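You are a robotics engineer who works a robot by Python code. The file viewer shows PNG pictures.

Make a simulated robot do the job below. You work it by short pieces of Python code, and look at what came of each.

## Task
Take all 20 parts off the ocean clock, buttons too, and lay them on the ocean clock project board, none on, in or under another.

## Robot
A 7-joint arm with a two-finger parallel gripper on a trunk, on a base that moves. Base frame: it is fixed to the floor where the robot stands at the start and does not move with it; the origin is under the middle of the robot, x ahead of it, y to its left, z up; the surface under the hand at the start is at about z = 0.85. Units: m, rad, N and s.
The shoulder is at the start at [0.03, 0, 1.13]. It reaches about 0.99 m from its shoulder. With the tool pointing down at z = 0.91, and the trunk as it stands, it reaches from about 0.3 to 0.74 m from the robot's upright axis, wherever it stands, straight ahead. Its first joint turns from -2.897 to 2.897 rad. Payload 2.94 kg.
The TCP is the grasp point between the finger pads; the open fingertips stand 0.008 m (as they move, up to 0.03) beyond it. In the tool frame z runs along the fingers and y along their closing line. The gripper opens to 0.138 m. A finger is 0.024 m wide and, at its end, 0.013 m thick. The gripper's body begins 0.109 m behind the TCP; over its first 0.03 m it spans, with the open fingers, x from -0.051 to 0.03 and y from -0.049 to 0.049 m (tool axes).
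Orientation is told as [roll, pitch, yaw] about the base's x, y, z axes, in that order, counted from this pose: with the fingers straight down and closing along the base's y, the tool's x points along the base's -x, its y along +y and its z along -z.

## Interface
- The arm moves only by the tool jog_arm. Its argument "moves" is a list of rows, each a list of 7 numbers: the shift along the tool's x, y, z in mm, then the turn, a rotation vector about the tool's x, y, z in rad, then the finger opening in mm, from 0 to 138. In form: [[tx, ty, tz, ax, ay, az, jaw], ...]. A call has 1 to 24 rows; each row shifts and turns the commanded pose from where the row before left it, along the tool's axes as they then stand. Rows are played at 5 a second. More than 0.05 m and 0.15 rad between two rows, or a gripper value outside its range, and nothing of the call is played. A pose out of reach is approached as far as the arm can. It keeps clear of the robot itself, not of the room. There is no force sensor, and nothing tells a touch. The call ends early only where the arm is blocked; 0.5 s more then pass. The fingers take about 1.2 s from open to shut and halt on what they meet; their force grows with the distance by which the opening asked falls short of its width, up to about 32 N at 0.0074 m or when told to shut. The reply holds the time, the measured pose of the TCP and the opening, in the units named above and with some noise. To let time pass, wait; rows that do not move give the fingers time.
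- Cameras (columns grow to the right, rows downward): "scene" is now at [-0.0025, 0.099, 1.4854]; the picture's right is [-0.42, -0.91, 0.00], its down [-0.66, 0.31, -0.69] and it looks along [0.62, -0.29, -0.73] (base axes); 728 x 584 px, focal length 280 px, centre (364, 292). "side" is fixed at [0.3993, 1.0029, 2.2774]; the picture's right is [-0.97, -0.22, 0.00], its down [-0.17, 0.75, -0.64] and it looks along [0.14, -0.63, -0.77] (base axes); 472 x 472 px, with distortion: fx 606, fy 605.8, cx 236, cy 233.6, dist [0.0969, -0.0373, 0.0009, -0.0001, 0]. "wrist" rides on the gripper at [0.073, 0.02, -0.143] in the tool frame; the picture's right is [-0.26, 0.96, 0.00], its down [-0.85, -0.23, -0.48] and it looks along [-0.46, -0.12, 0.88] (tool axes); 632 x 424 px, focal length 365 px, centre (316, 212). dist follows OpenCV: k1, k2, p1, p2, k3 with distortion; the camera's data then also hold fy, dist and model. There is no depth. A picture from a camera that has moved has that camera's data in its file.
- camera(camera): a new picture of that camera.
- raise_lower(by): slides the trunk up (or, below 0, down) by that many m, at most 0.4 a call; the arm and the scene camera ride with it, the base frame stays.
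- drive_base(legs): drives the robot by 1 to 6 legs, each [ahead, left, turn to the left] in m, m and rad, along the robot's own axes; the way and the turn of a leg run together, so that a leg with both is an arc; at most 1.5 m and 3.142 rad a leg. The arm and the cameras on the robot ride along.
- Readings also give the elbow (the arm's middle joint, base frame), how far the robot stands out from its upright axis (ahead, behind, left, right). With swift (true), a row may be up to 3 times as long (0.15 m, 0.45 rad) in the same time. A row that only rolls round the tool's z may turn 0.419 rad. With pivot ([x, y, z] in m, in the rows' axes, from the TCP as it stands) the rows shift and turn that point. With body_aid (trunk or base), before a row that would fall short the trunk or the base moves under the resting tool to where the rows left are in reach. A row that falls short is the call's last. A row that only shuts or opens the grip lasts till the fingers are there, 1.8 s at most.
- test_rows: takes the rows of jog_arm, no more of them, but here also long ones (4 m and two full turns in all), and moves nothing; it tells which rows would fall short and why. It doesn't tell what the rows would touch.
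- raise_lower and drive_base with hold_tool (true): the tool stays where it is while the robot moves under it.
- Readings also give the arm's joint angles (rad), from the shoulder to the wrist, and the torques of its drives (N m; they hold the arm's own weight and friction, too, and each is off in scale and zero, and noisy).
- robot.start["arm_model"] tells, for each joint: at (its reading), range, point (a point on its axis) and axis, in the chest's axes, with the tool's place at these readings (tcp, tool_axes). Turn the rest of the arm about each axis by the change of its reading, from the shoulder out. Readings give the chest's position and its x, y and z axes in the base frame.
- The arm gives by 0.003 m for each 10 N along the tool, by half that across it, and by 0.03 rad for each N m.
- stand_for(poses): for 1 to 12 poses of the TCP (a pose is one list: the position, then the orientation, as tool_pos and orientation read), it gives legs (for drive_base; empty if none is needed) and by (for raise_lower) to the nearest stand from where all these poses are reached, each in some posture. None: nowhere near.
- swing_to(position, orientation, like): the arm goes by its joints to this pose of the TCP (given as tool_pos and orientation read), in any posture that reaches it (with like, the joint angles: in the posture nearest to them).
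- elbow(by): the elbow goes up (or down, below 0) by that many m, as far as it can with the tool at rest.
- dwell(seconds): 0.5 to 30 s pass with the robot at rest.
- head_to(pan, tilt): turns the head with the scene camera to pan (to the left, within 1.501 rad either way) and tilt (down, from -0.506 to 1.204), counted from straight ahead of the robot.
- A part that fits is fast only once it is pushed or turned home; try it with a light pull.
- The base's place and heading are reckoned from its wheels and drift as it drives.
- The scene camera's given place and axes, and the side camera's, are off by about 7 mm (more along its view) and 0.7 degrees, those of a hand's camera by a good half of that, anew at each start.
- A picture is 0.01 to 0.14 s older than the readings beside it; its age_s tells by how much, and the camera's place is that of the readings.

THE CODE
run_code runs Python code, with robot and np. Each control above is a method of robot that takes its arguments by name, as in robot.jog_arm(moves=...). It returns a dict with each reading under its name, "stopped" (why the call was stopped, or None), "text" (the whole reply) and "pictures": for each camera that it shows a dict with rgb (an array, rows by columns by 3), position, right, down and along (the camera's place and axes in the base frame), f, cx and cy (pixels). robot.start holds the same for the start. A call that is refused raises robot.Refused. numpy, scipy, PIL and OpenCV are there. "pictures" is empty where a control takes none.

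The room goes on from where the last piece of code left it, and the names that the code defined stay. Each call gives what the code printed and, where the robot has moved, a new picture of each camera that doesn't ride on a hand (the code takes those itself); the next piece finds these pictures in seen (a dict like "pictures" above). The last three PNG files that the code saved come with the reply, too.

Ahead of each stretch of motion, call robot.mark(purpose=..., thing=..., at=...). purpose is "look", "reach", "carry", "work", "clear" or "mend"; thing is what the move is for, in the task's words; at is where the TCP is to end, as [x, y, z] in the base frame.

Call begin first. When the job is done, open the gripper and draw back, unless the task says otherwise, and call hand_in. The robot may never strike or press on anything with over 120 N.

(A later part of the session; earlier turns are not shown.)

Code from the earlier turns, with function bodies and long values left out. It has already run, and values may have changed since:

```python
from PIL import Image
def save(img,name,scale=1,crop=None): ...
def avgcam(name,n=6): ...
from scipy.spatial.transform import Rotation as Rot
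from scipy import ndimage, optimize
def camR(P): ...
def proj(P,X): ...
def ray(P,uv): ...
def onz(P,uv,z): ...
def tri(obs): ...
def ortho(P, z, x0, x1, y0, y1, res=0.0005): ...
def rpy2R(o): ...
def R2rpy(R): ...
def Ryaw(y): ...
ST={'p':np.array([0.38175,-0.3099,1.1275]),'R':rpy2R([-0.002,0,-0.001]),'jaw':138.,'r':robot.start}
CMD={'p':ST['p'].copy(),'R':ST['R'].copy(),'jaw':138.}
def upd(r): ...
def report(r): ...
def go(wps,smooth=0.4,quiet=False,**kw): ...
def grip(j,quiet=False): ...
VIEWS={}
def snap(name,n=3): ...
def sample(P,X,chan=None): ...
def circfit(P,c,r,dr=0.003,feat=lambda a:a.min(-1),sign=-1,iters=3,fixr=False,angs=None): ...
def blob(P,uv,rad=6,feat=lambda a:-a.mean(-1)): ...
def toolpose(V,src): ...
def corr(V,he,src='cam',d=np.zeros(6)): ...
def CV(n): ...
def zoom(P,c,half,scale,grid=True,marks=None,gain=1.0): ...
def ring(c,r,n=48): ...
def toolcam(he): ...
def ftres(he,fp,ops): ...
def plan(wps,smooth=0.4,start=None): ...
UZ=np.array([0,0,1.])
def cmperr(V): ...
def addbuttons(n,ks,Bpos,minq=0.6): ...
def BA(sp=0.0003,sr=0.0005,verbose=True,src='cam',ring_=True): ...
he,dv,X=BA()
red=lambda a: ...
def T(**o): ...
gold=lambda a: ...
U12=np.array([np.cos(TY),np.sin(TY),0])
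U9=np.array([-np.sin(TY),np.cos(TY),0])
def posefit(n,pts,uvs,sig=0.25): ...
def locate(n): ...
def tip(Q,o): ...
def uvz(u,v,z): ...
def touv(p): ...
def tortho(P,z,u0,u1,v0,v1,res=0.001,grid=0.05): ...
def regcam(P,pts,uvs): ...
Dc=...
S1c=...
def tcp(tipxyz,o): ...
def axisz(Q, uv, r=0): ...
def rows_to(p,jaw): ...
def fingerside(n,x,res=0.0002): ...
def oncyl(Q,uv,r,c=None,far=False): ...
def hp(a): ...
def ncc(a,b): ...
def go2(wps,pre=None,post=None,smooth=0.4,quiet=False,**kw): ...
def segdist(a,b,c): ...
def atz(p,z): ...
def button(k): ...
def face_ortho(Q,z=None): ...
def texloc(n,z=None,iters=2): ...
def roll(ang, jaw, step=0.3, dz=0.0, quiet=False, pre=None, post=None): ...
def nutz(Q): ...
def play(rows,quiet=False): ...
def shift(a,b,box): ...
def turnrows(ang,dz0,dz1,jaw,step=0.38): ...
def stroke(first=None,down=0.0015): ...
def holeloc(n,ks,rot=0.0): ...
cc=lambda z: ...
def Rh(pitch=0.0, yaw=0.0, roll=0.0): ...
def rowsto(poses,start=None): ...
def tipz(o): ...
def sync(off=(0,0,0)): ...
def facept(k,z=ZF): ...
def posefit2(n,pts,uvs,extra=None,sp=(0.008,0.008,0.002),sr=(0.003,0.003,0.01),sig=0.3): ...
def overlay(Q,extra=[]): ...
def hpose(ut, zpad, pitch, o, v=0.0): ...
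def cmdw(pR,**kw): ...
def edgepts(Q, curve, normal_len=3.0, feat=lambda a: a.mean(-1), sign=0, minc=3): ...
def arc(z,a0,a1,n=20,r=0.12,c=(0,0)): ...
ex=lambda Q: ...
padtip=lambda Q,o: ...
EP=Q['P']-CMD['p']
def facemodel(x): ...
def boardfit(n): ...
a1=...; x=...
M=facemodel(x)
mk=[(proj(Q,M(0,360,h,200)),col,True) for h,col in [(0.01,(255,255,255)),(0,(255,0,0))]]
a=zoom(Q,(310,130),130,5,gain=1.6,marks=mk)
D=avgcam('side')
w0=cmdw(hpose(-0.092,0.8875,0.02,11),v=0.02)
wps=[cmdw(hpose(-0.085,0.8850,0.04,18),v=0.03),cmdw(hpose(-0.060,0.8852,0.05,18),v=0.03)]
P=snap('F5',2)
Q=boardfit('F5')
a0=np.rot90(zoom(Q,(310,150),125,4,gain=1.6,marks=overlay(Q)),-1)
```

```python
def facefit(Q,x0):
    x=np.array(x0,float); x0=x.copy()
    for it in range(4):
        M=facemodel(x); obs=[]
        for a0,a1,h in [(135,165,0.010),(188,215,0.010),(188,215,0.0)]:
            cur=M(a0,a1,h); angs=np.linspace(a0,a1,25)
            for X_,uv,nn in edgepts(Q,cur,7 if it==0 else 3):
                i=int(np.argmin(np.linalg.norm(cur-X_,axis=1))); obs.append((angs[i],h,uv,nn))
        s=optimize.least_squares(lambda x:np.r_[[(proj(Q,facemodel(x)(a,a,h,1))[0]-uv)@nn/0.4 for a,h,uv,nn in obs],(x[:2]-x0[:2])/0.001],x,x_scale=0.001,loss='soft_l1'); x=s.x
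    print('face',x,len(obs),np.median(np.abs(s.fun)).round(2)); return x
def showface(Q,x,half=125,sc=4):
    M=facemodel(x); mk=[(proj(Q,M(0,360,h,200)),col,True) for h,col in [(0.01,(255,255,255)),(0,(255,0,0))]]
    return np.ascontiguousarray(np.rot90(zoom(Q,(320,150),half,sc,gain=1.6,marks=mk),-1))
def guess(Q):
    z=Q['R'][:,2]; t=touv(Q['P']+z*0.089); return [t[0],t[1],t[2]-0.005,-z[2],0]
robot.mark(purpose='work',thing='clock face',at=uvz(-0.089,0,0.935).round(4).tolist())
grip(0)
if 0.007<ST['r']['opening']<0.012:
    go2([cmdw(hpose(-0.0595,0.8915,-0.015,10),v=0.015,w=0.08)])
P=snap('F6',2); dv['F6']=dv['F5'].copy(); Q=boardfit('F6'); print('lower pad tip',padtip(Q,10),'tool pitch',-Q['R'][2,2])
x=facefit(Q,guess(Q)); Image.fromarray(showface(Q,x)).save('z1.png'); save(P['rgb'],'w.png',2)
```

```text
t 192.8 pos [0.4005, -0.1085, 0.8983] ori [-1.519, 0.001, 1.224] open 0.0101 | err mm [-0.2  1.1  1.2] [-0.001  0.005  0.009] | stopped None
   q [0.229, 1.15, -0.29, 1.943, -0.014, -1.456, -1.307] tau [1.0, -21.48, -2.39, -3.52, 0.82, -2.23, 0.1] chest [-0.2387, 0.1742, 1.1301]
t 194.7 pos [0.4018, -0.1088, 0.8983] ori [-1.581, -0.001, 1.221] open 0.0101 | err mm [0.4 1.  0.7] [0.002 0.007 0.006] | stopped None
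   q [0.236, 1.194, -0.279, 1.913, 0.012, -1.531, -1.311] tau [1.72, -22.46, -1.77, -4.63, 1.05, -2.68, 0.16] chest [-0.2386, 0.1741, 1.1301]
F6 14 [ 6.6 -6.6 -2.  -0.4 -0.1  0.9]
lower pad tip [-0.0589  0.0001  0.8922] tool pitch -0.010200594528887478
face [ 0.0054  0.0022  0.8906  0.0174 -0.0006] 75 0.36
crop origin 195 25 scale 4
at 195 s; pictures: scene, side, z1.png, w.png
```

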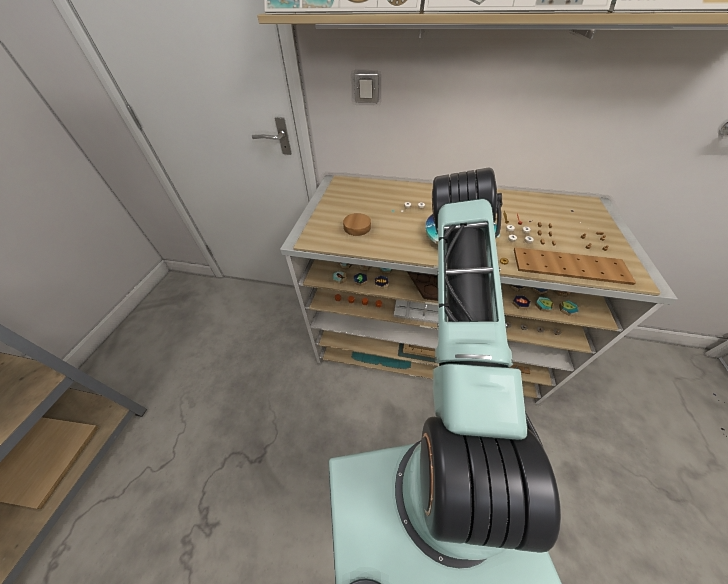

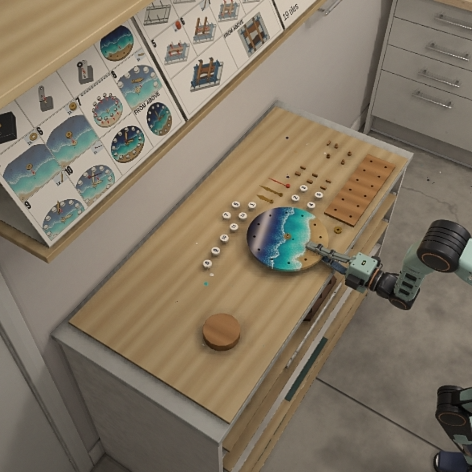

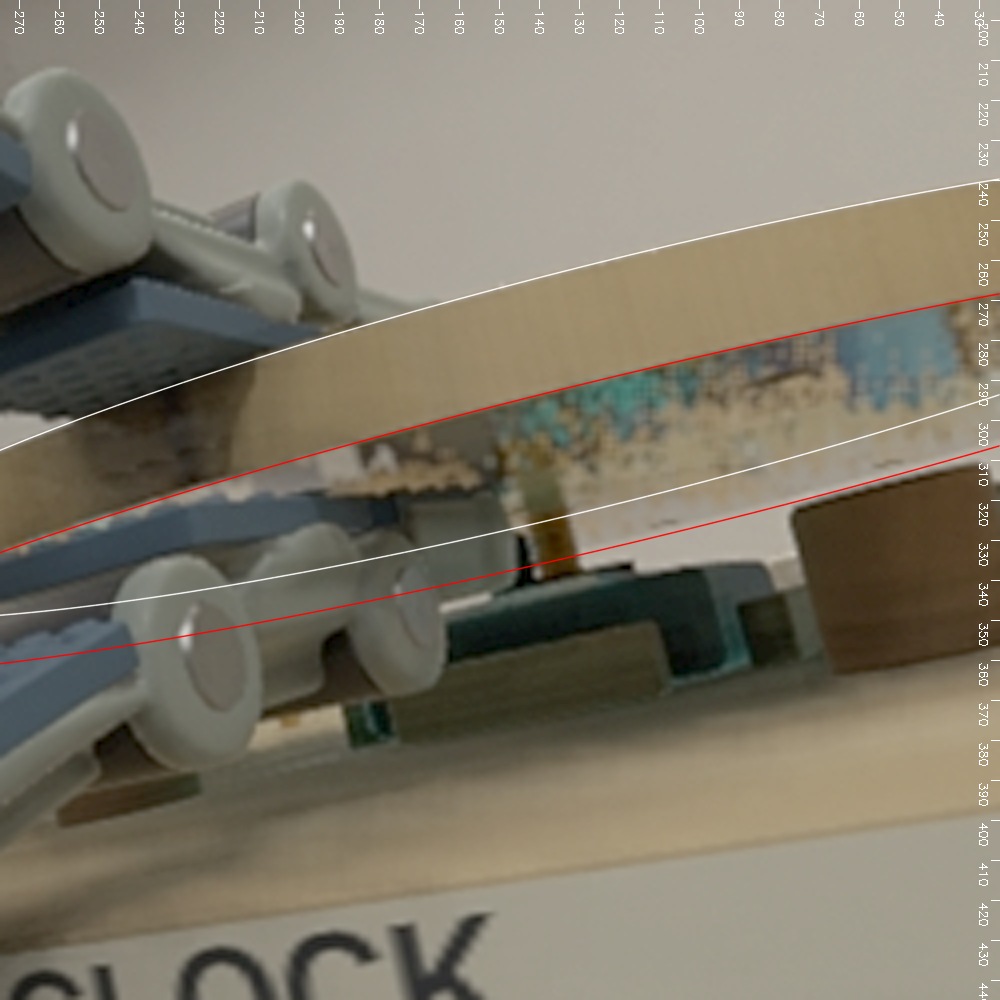

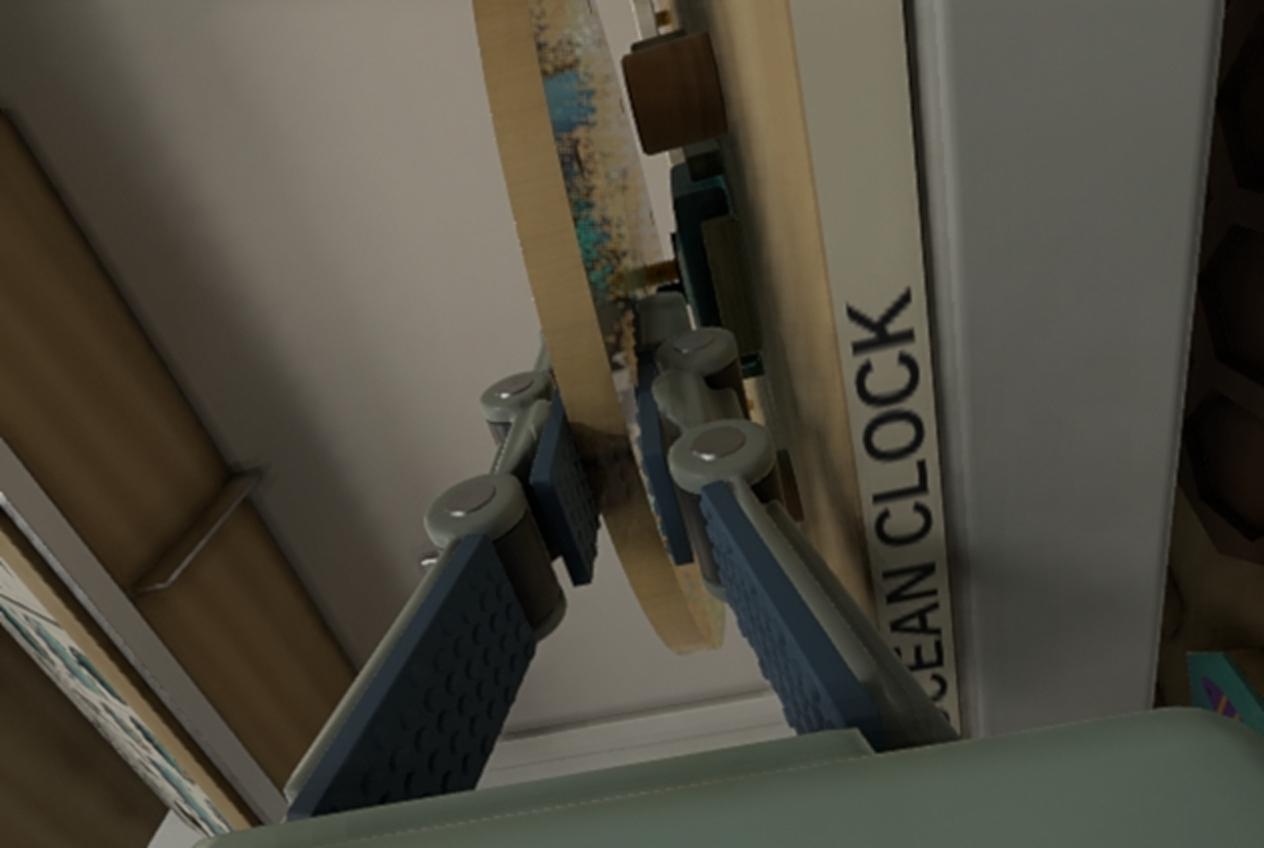

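```python
go2([dict(p=CMD['p']+[0,0,0.014],R=Rot.from_rotvec(-U9*0.012).as_matrix()@CMD['R'],v=0.02),dict(p=CMD['p']+[0,0,0.04],v=0.035)])
P=snap('F7',3); dv['F7']=dv['F6'].copy(); Q=boardfit('F7'); print('lower pad tip',padtip(Q,10),'tool pitch',-Q['R'][2,2])
x=facefit(Q,guess(Q)+np.array([0.003,0.002,-0.002,0.028,0])); save(P['rgb'],'w.png',2)
a=zoom(Q,(390,120),120,5,gain=1.5); Image.fromarray(np.ascontiguousarray(np.rot90(a,-1))).save('z1.png')
D=avgcam('side'); Image.fromarray(zoom(D,(290,245),60,8)).save('z2.png')
```

```text
t 197.0 pos [0.4015, -0.1087, 0.938] ori [-1.6, -0.004, 1.223] open 0.0101 | err mm [0.1 1.1 0.4] [ 0.002 -0.     0.008] | stopped None
   q [0.236, 1.1, -0.286, 1.972, -0.009, -1.517, -1.312] tau [1.71, -22.09, -2.23, -4.43, 0.79, -2.6, 0.13] chest [-0.2377, 0.174, 1.1305]
F7 8 [ 6.6 -6.6 -1.7 -0.5 -0.1  1. ]
lower pad tip [-0.0583 -0.0018  0.9333] tool pitch -0.030238344555960358
face [ 0.0058 -0.0004  0.9332 -0.0052  0.0066] 73 0.38
crop origin 270 0 scale 5
crop origin 230 185 scale 8
at 197 s; pictures: scene, side, w.png, z1.png, z2.png
```

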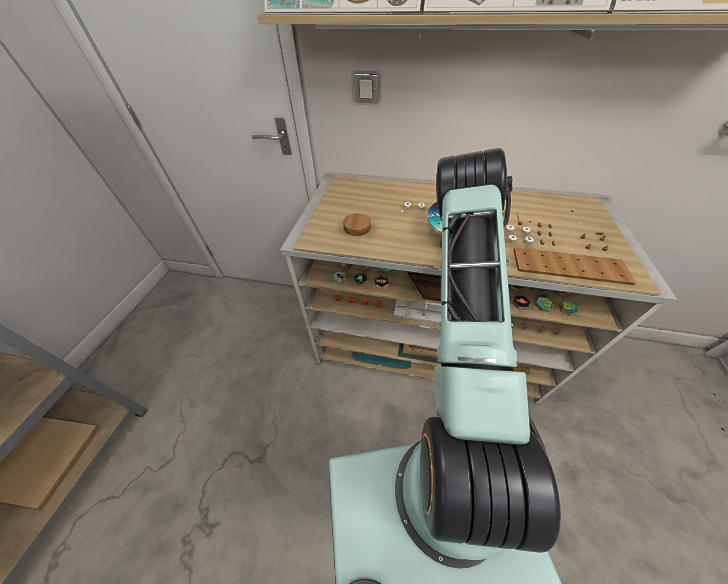

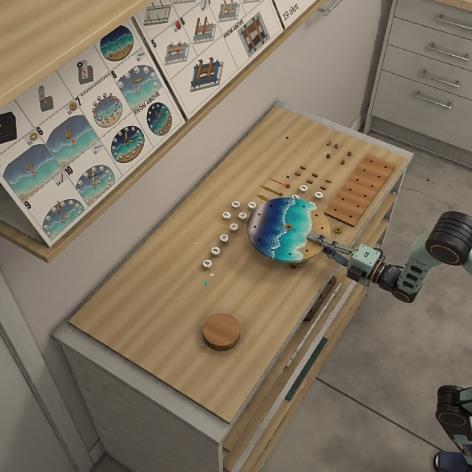

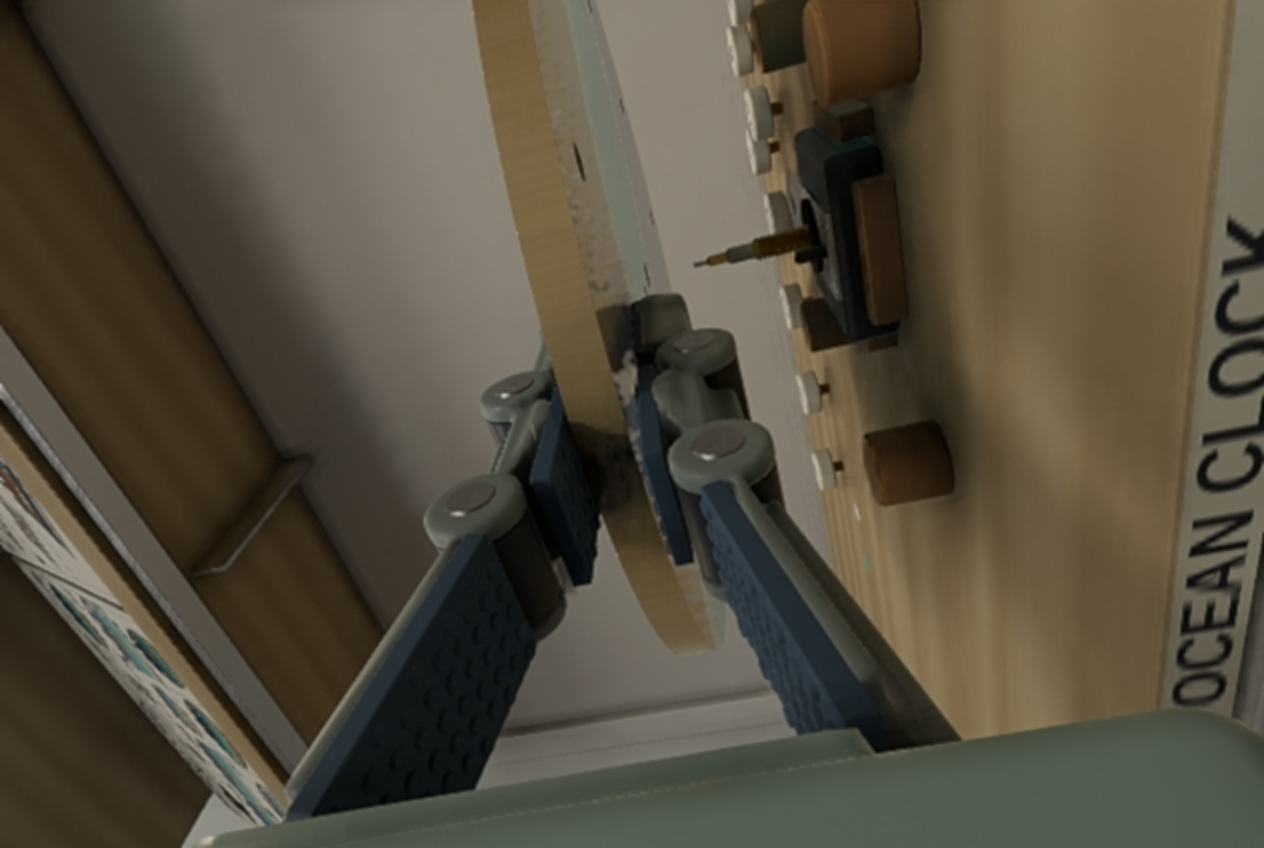

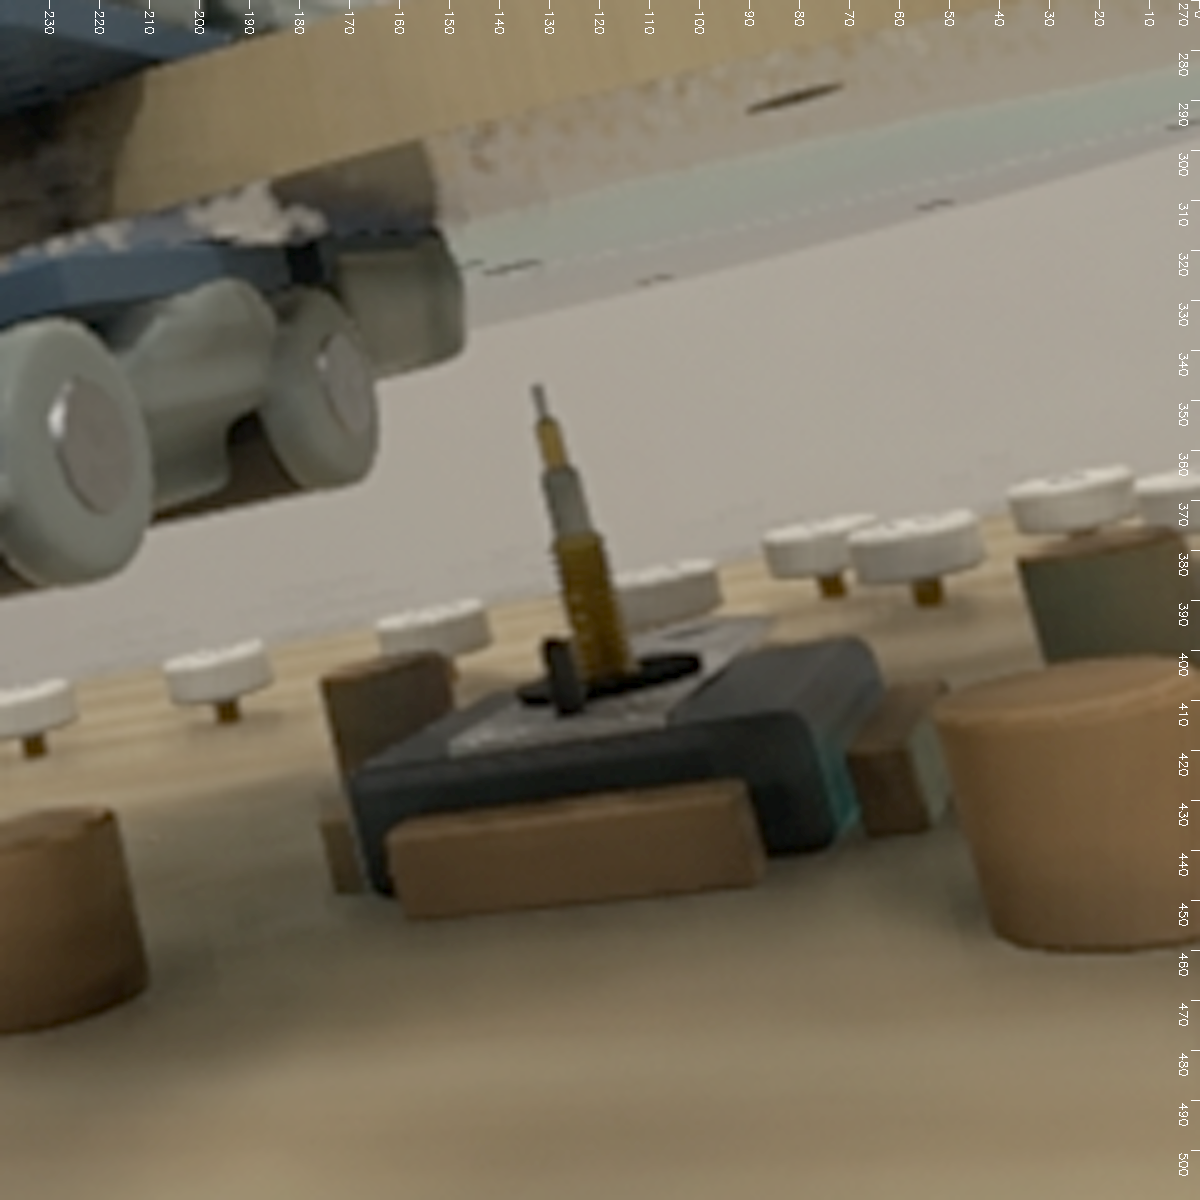

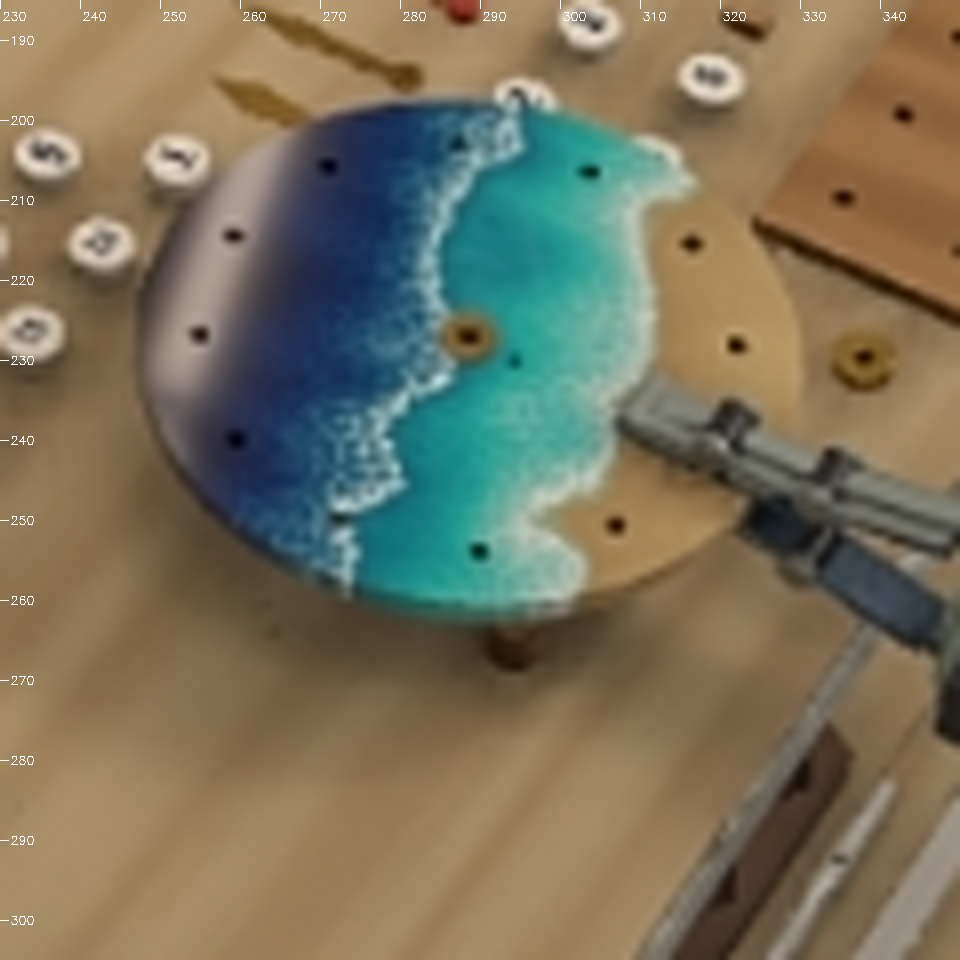

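```python
Q=CV('F7')
def cylfit(items,c0,r0,ztop,fixr=False):
    # items: (Q, [(a0,a1,z)...]) arcs that are seen as edges
    x=np.array([*c0,r0,ztop])
    for it in range(3):
        obs=[]
        for Q,arcs in items:
            for a0,a1,top in arcs:
                angs=np.linspace(a0,a1,15); cur=arc(x[3] if top else 0.8603,a0,a1,15,x[2],x[:2])
                for X_,uv,nn in edgepts(Q,cur,4 if it==0 else 2,feat=lambda a:a[...,1],minc=2):
                    obs.append((Q,angs[int(np.argmin(np.linalg.norm(cur-X_,axis=1)))],top,uv,nn))
        s=optimize.least_squares(lambda x:np.r_[[(proj(Q,arc(x[3] if top else 0.8603,a,a,1,x[2],x[:2]))[0]-uv)@nn/0.4 for Q,a,top,uv,nn in obs],(x[2]-r0)/0.001,(x[3]-ztop)/0.002],x,x_scale=0.001,loss='soft_l1'); x=s.x
    return x,len(obs)
for name,uv in [('LF base',(473,229)),('RF base',(460,17)),('LF top',(436,235)),('RF top',(410,25))]:
    print(name,touv(onz(Q,uv,0.8603 if 'base' in name else 0.88)[0]))
def cyl(Q,c,r,z0,z1,col=(255,0,0)): return [(proj(Q,arc(z,0,360,60,r,c)),col,True) for z in (z0,z1)]
mk=sum([cyl(Q,(a*0.055,b*0.055),0.012,0.8603,0.88) for a in (1,-1) for b in (1,-1)],[])
a=zoom(Q,(430,130),130,4,gain=1.5,marks=mk); Image.fromarray(np.ascontiguousarray(np.rot90(a,-1))).save('z1.png')
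ims=[]
for Q_,hf in ((CV('F0'),50),(CV('F1'),50),(S1c,25),(Dc,25)):
    c=proj(Q_,uvz(-0.003,0.36,0.873))[0]; ims.append(zoom(Q_,c,hf,500//(2*hf),gain=1.3,marks=cyl(Q_,(-0.003,0.36),0.05,0.8603,0.886)))
Image.fromarray(np.vstack([np.hstack(ims[:2]),np.hstack(ims[2:])])).save('z2.png')
```

```text
LF base [-0.0529  0.054   0.8603]
RF base [-0.0572 -0.0544  0.8603]
LF top [-0.0497  0.0554  0.88  ]
RF top [-0.055  -0.0566  0.88  ]
crop origin 300 0 scale 4
crop origin 291 308 scale 5
crop origin 336 324 scale 5
crop origin 358 413 scale 10
crop origin 195 306 scale 10
at 197 s; pictures: z1.png, z2.png
```

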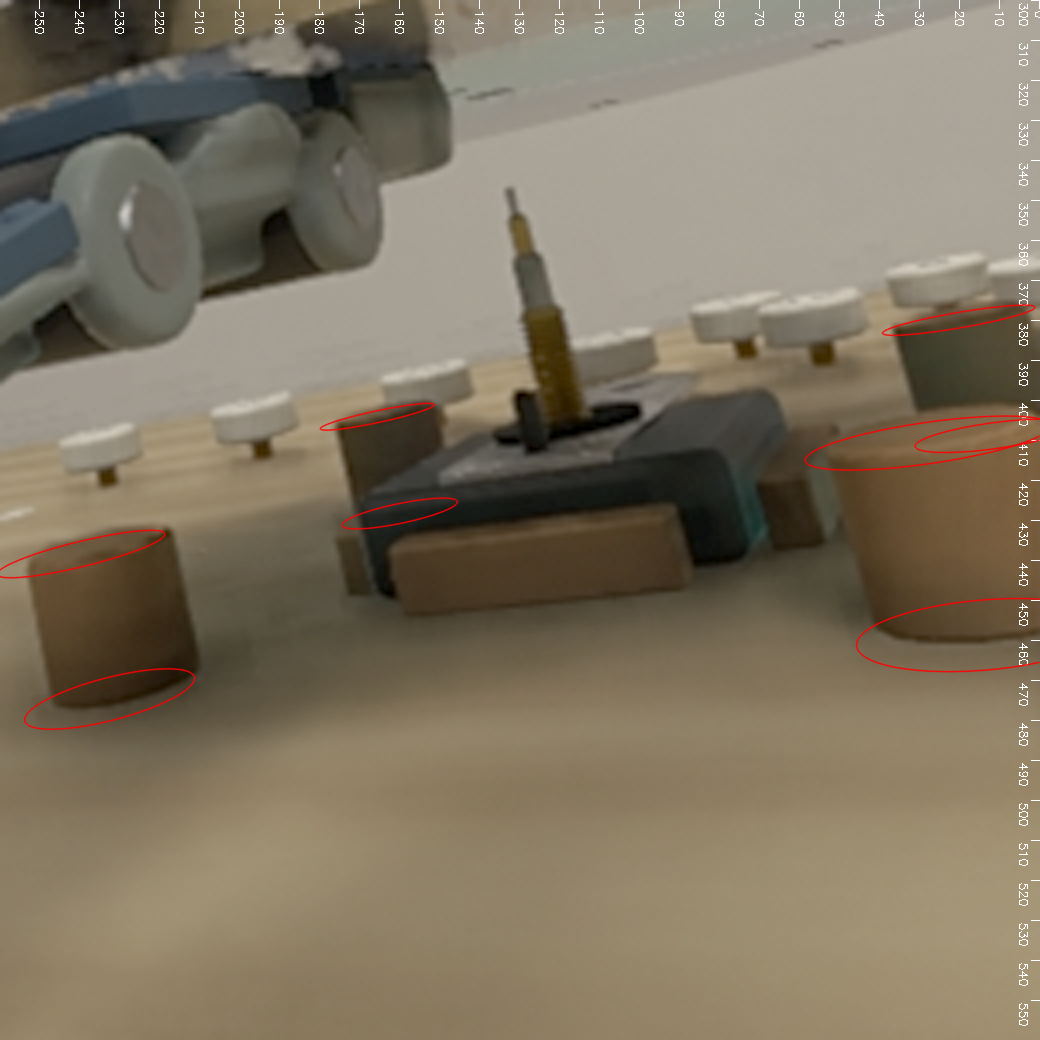

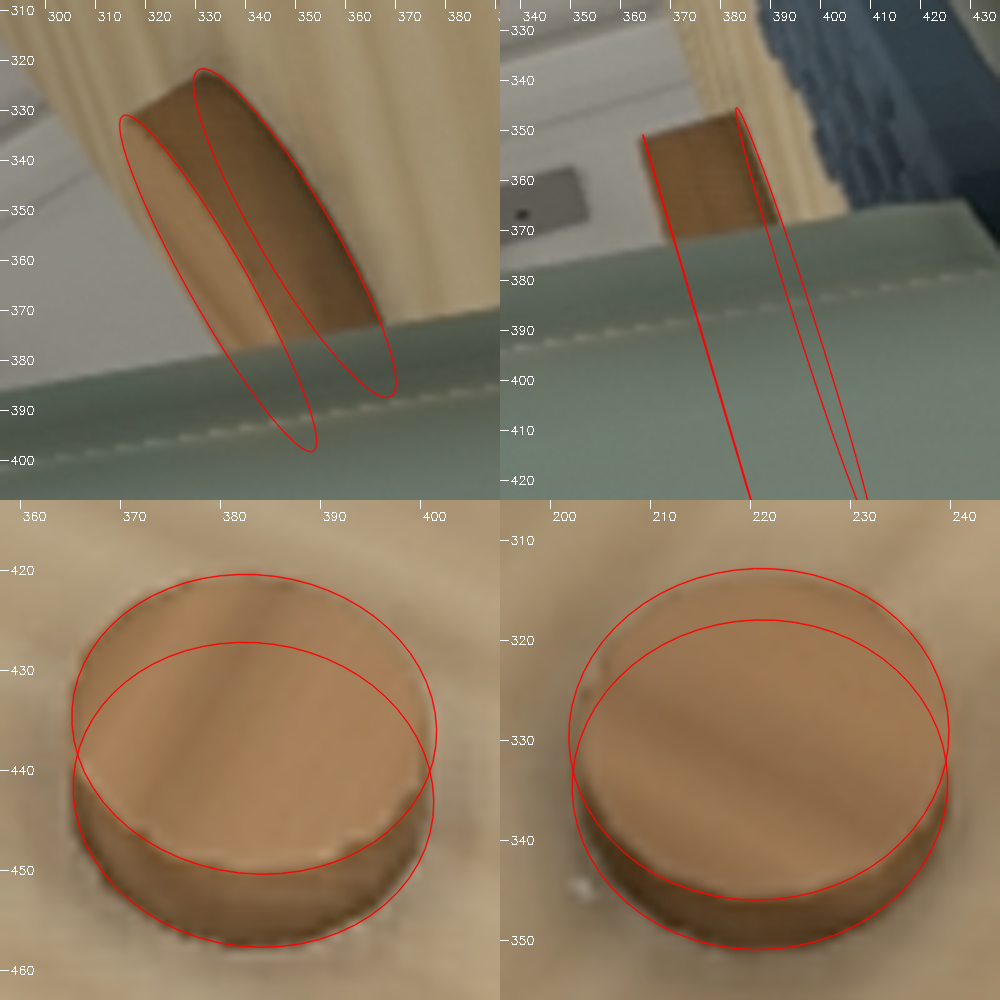

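```python
import inspect
S=avgcam('scene',3); D=avgcam('side',3); W=snap('f0',3)
save(S['rgb'],'s.png',2); save(D['rgb'],'d.png',2); save(W['rgb'],'w.png',2)
```

```text
at 197 s; pictures: s.png, d.png, w.png
```

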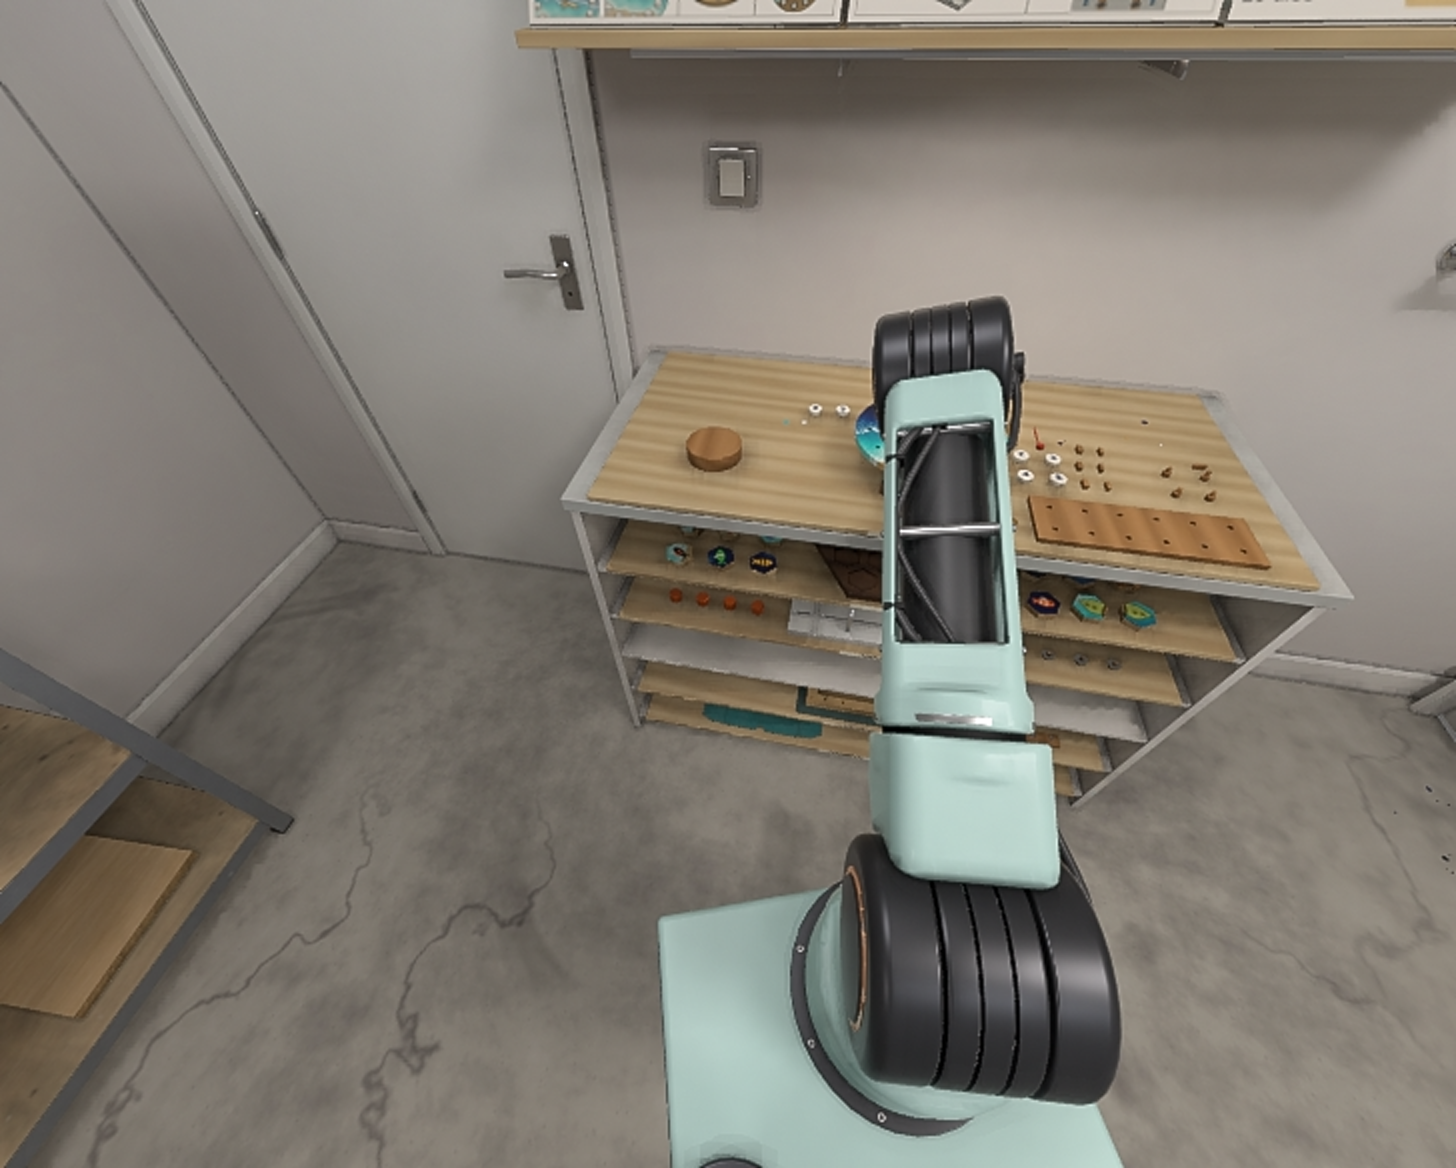

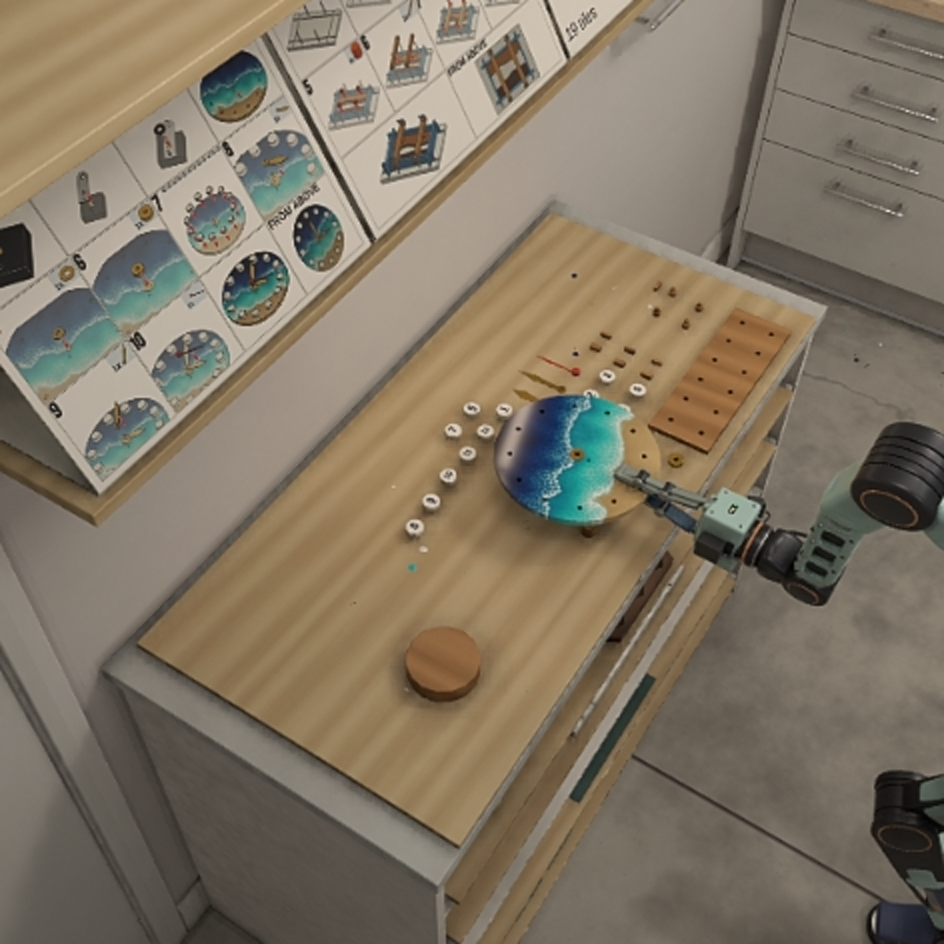

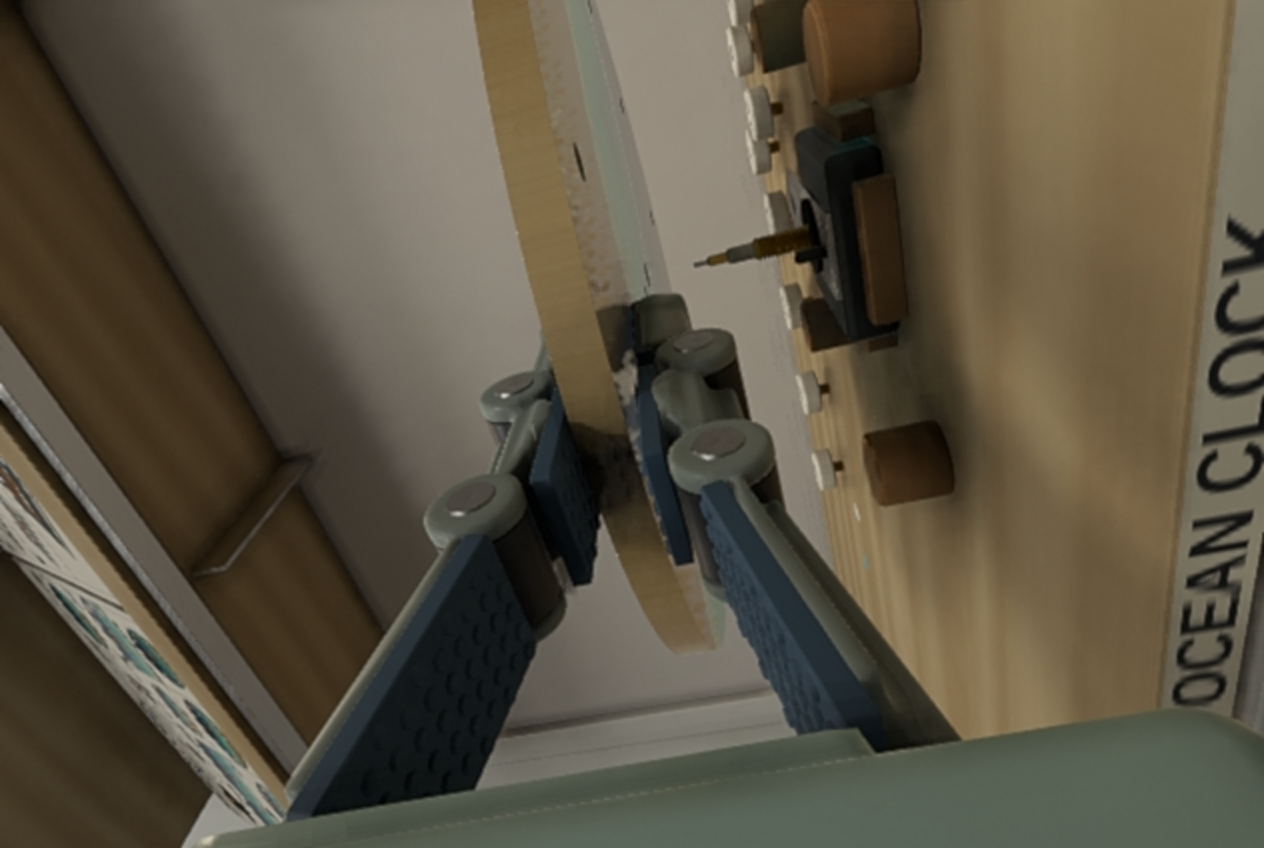

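```python
Q=CV('f0') if 'f0' in dv else None
print(list(dv.keys())[-6:], [ (dv[k]*1000).round(1) for k in list(dv.keys())[-3:]])
lastk=list(dv.keys())[-1]
dv['f0']=dv[lastk].copy(); Q=boardfit('f0'); xf=facefit(Q,[0.005,0,0.933,0,0])
CM0=dict(p=CMD['p'].copy(),R=CMD['R'].copy()); F0=uvz(*xf[:3]); RF0=Rot.from_rotvec(U9*xf[3]+U12*xf[4]).as_matrix()
def sidecam(n=4):
    d=avgcam('side',n); c=dict(Dc); c['rgb']=d['rgb']; return c
Dn=sidecam()
def circ(u,v,z,r,n=80): a=np.linspace(0,2*np.pi,n); return np.array([uvz(u+r*np.cos(t),v+r*np.sin(t),z) for t in a])
M=facemodel(xf)
mk=[(proj(Dn,M(0,360,0.01,200)),(255,0,0),True),(proj(Dn,circ(-0.003,0.36,0.886,0.049)),(0,255,0),True),(proj(Dn,circ(-0.053,0.053,0.86,0.01)),(0,255,0),True),(proj(Dn,circ(-0.028,0.187,0.86,0.12)),(255,255,0),True),(proj(Dn,circ(0.125,0.24,0.86,0.011)),(0,0,255),True)]
save(zoom(Dn,(265,275),90,6,marks=mk),'d.png')
def fpose(c,th=0,psi=0):
    Rf=Rot.from_rotvec(UZ*psi).as_matrix()@Rot.from_rotvec(U9*th).as_matrix()@RF0.T
    return uvz(*c)+Rf@(CM0['p']-F0), Rf@CM0['R']
def pour(th,psi=0.45,Pr=(0.105,0.231,0.8625)):
    c=np.array(Pr)+0.12*np.array([-np.cos(th)*np.cos(psi),-np.cos(th)*np.sin(psi),np.sin(th)])
    return fpose(c,th,psi)
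poses=[fpose((0.0,0.13,0.933),0.0,0.25),pour(0.22),pour(0.4),pour(0.6),pour(0.85),pour(0.4),fpose((-0.06,0.187,0.895),0.05,0.15),fpose((-0.10,0.187,0.86),0,0)]
print(robot.test_rows(moves=rowsto(poses))['text'])
```

```text
['F2', 'F3', 'F4', 'F5', 'F6', 'F7'] [array([ 6.6, -6.6, -1.8,  0.1, -0.3,  0.8]), array([ 6.6, -6.6, -2. , -0.4, -0.1,  0.9]), array([ 6.6, -6.6, -1.7, -0.5, -0.1,  1. ])]
f0 6 [ 6.6 -6.6 -2.1 -0.1 -0.2  0.8]
face [ 0.0053 -0.0009  0.9327 -0.0045  0.0079] 75 0.48
crop origin 175 185 scale 6
every row is in reach
at 197 s; pictures: scene, side, d.png
```

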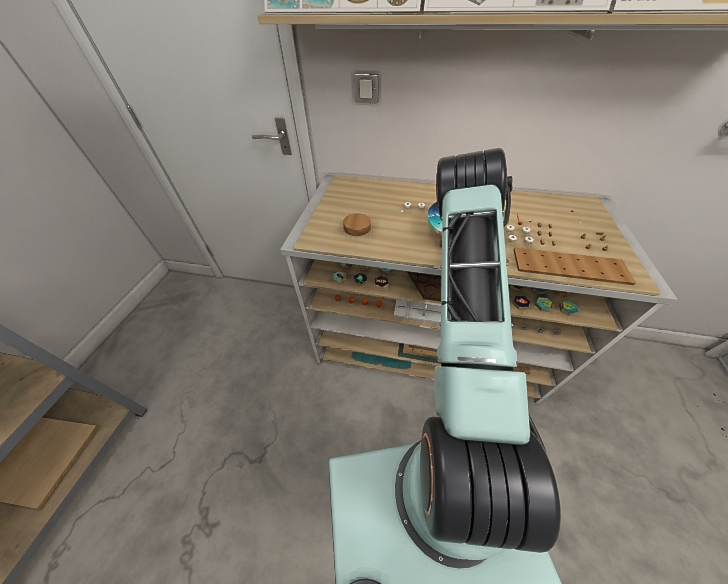

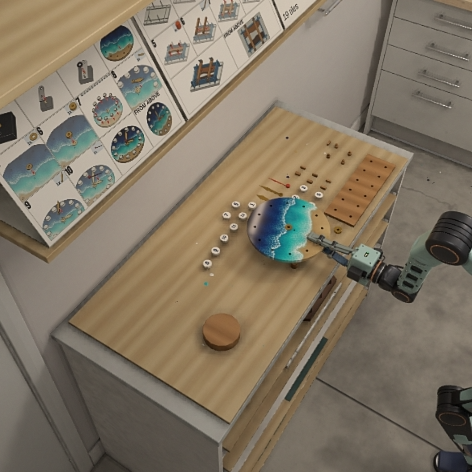

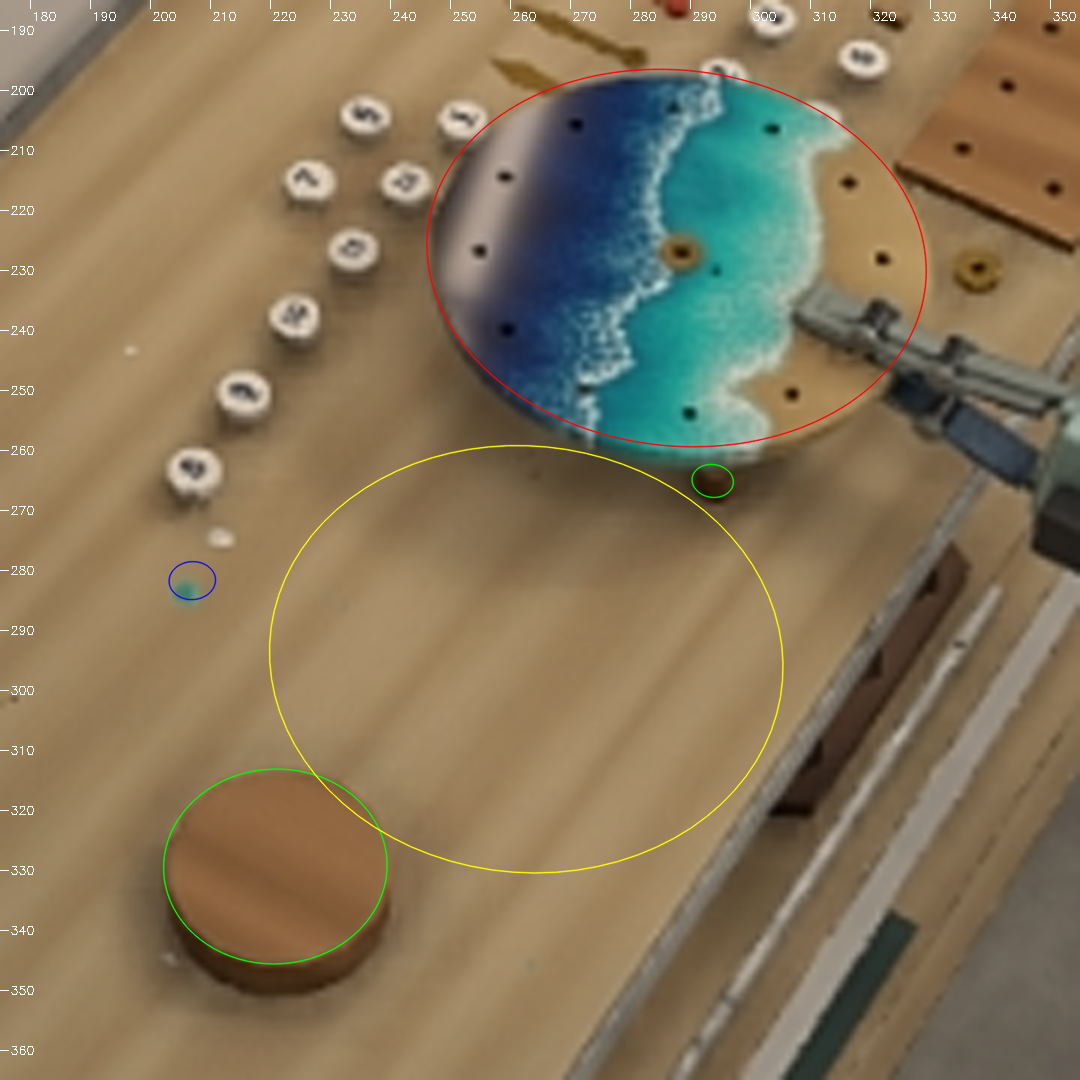

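```python
W=lambda pR,**k: dict(p=pR[0],R=pR[1],**k)
e=pour(0.24,Pr=(0.105,0.231,0.8645))
robot.mark(purpose='carry',thing='clock face with the brass washer',at=e[0].tolist())
go2([W(fpose((0.0,0.135,0.934),0.0,0.30),v=0.14,w=0.4),W(fpose((-0.002,0.174,0.918),0.09,0.43),v=0.10,w=0.3),W(e,v=0.06,w=0.25)],smooth=0.6)
Dn=sidecam(); snap('f1'); dv['f1']=dv['f0'].copy(); Q=CV('f1')
def facecirc(pR,h,n=200,r=0.12):
    T=pR[1]@CM0['R'].T; c=pR[0]+T@(F0-CM0['p']); Rf=T@RF0
    a=np.linspace(0,2*np.pi,n); return c+(r*np.cos(a)[:,None]*U12+r*np.sin(a)[:,None]*U9+h*UZ)@Rf.T
cur=(CMD['p'],CMD['R'])
save(zoom(Dn,(255,290),70,7,marks=[(proj(Dn,facecirc(cur,0.01)),(255,0,0),True)]),'d.png')
save(np.ascontiguousarray(np.rot90(zoom(Q,(320,200),200,3,gain=1.5,marks=[(proj(Q,facecirc(cur,0.0)),(255,0,0),True)]),-1)),'w.png')
```

```text
t 199.9 pos [0.4563, 0.0212, 0.9226] ori [-1.355, 0.007, 1.672] open 0.0101 | err mm [-0.3  2.8  0.6] [-0.     0.001  0.006] | stopped None
   q [0.089, 1.016, -0.398, 1.923, -0.466, -1.279, -1.162] tau [1.21, -22.26, -2.23, -5.16, 1.24, -2.46, 0.13] chest [-0.2376, 0.174, 1.1305]
crop origin 185 220 scale 7
crop origin 120 0 scale 3
at 200 s; pictures: scene, side, d.png, w.png
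```

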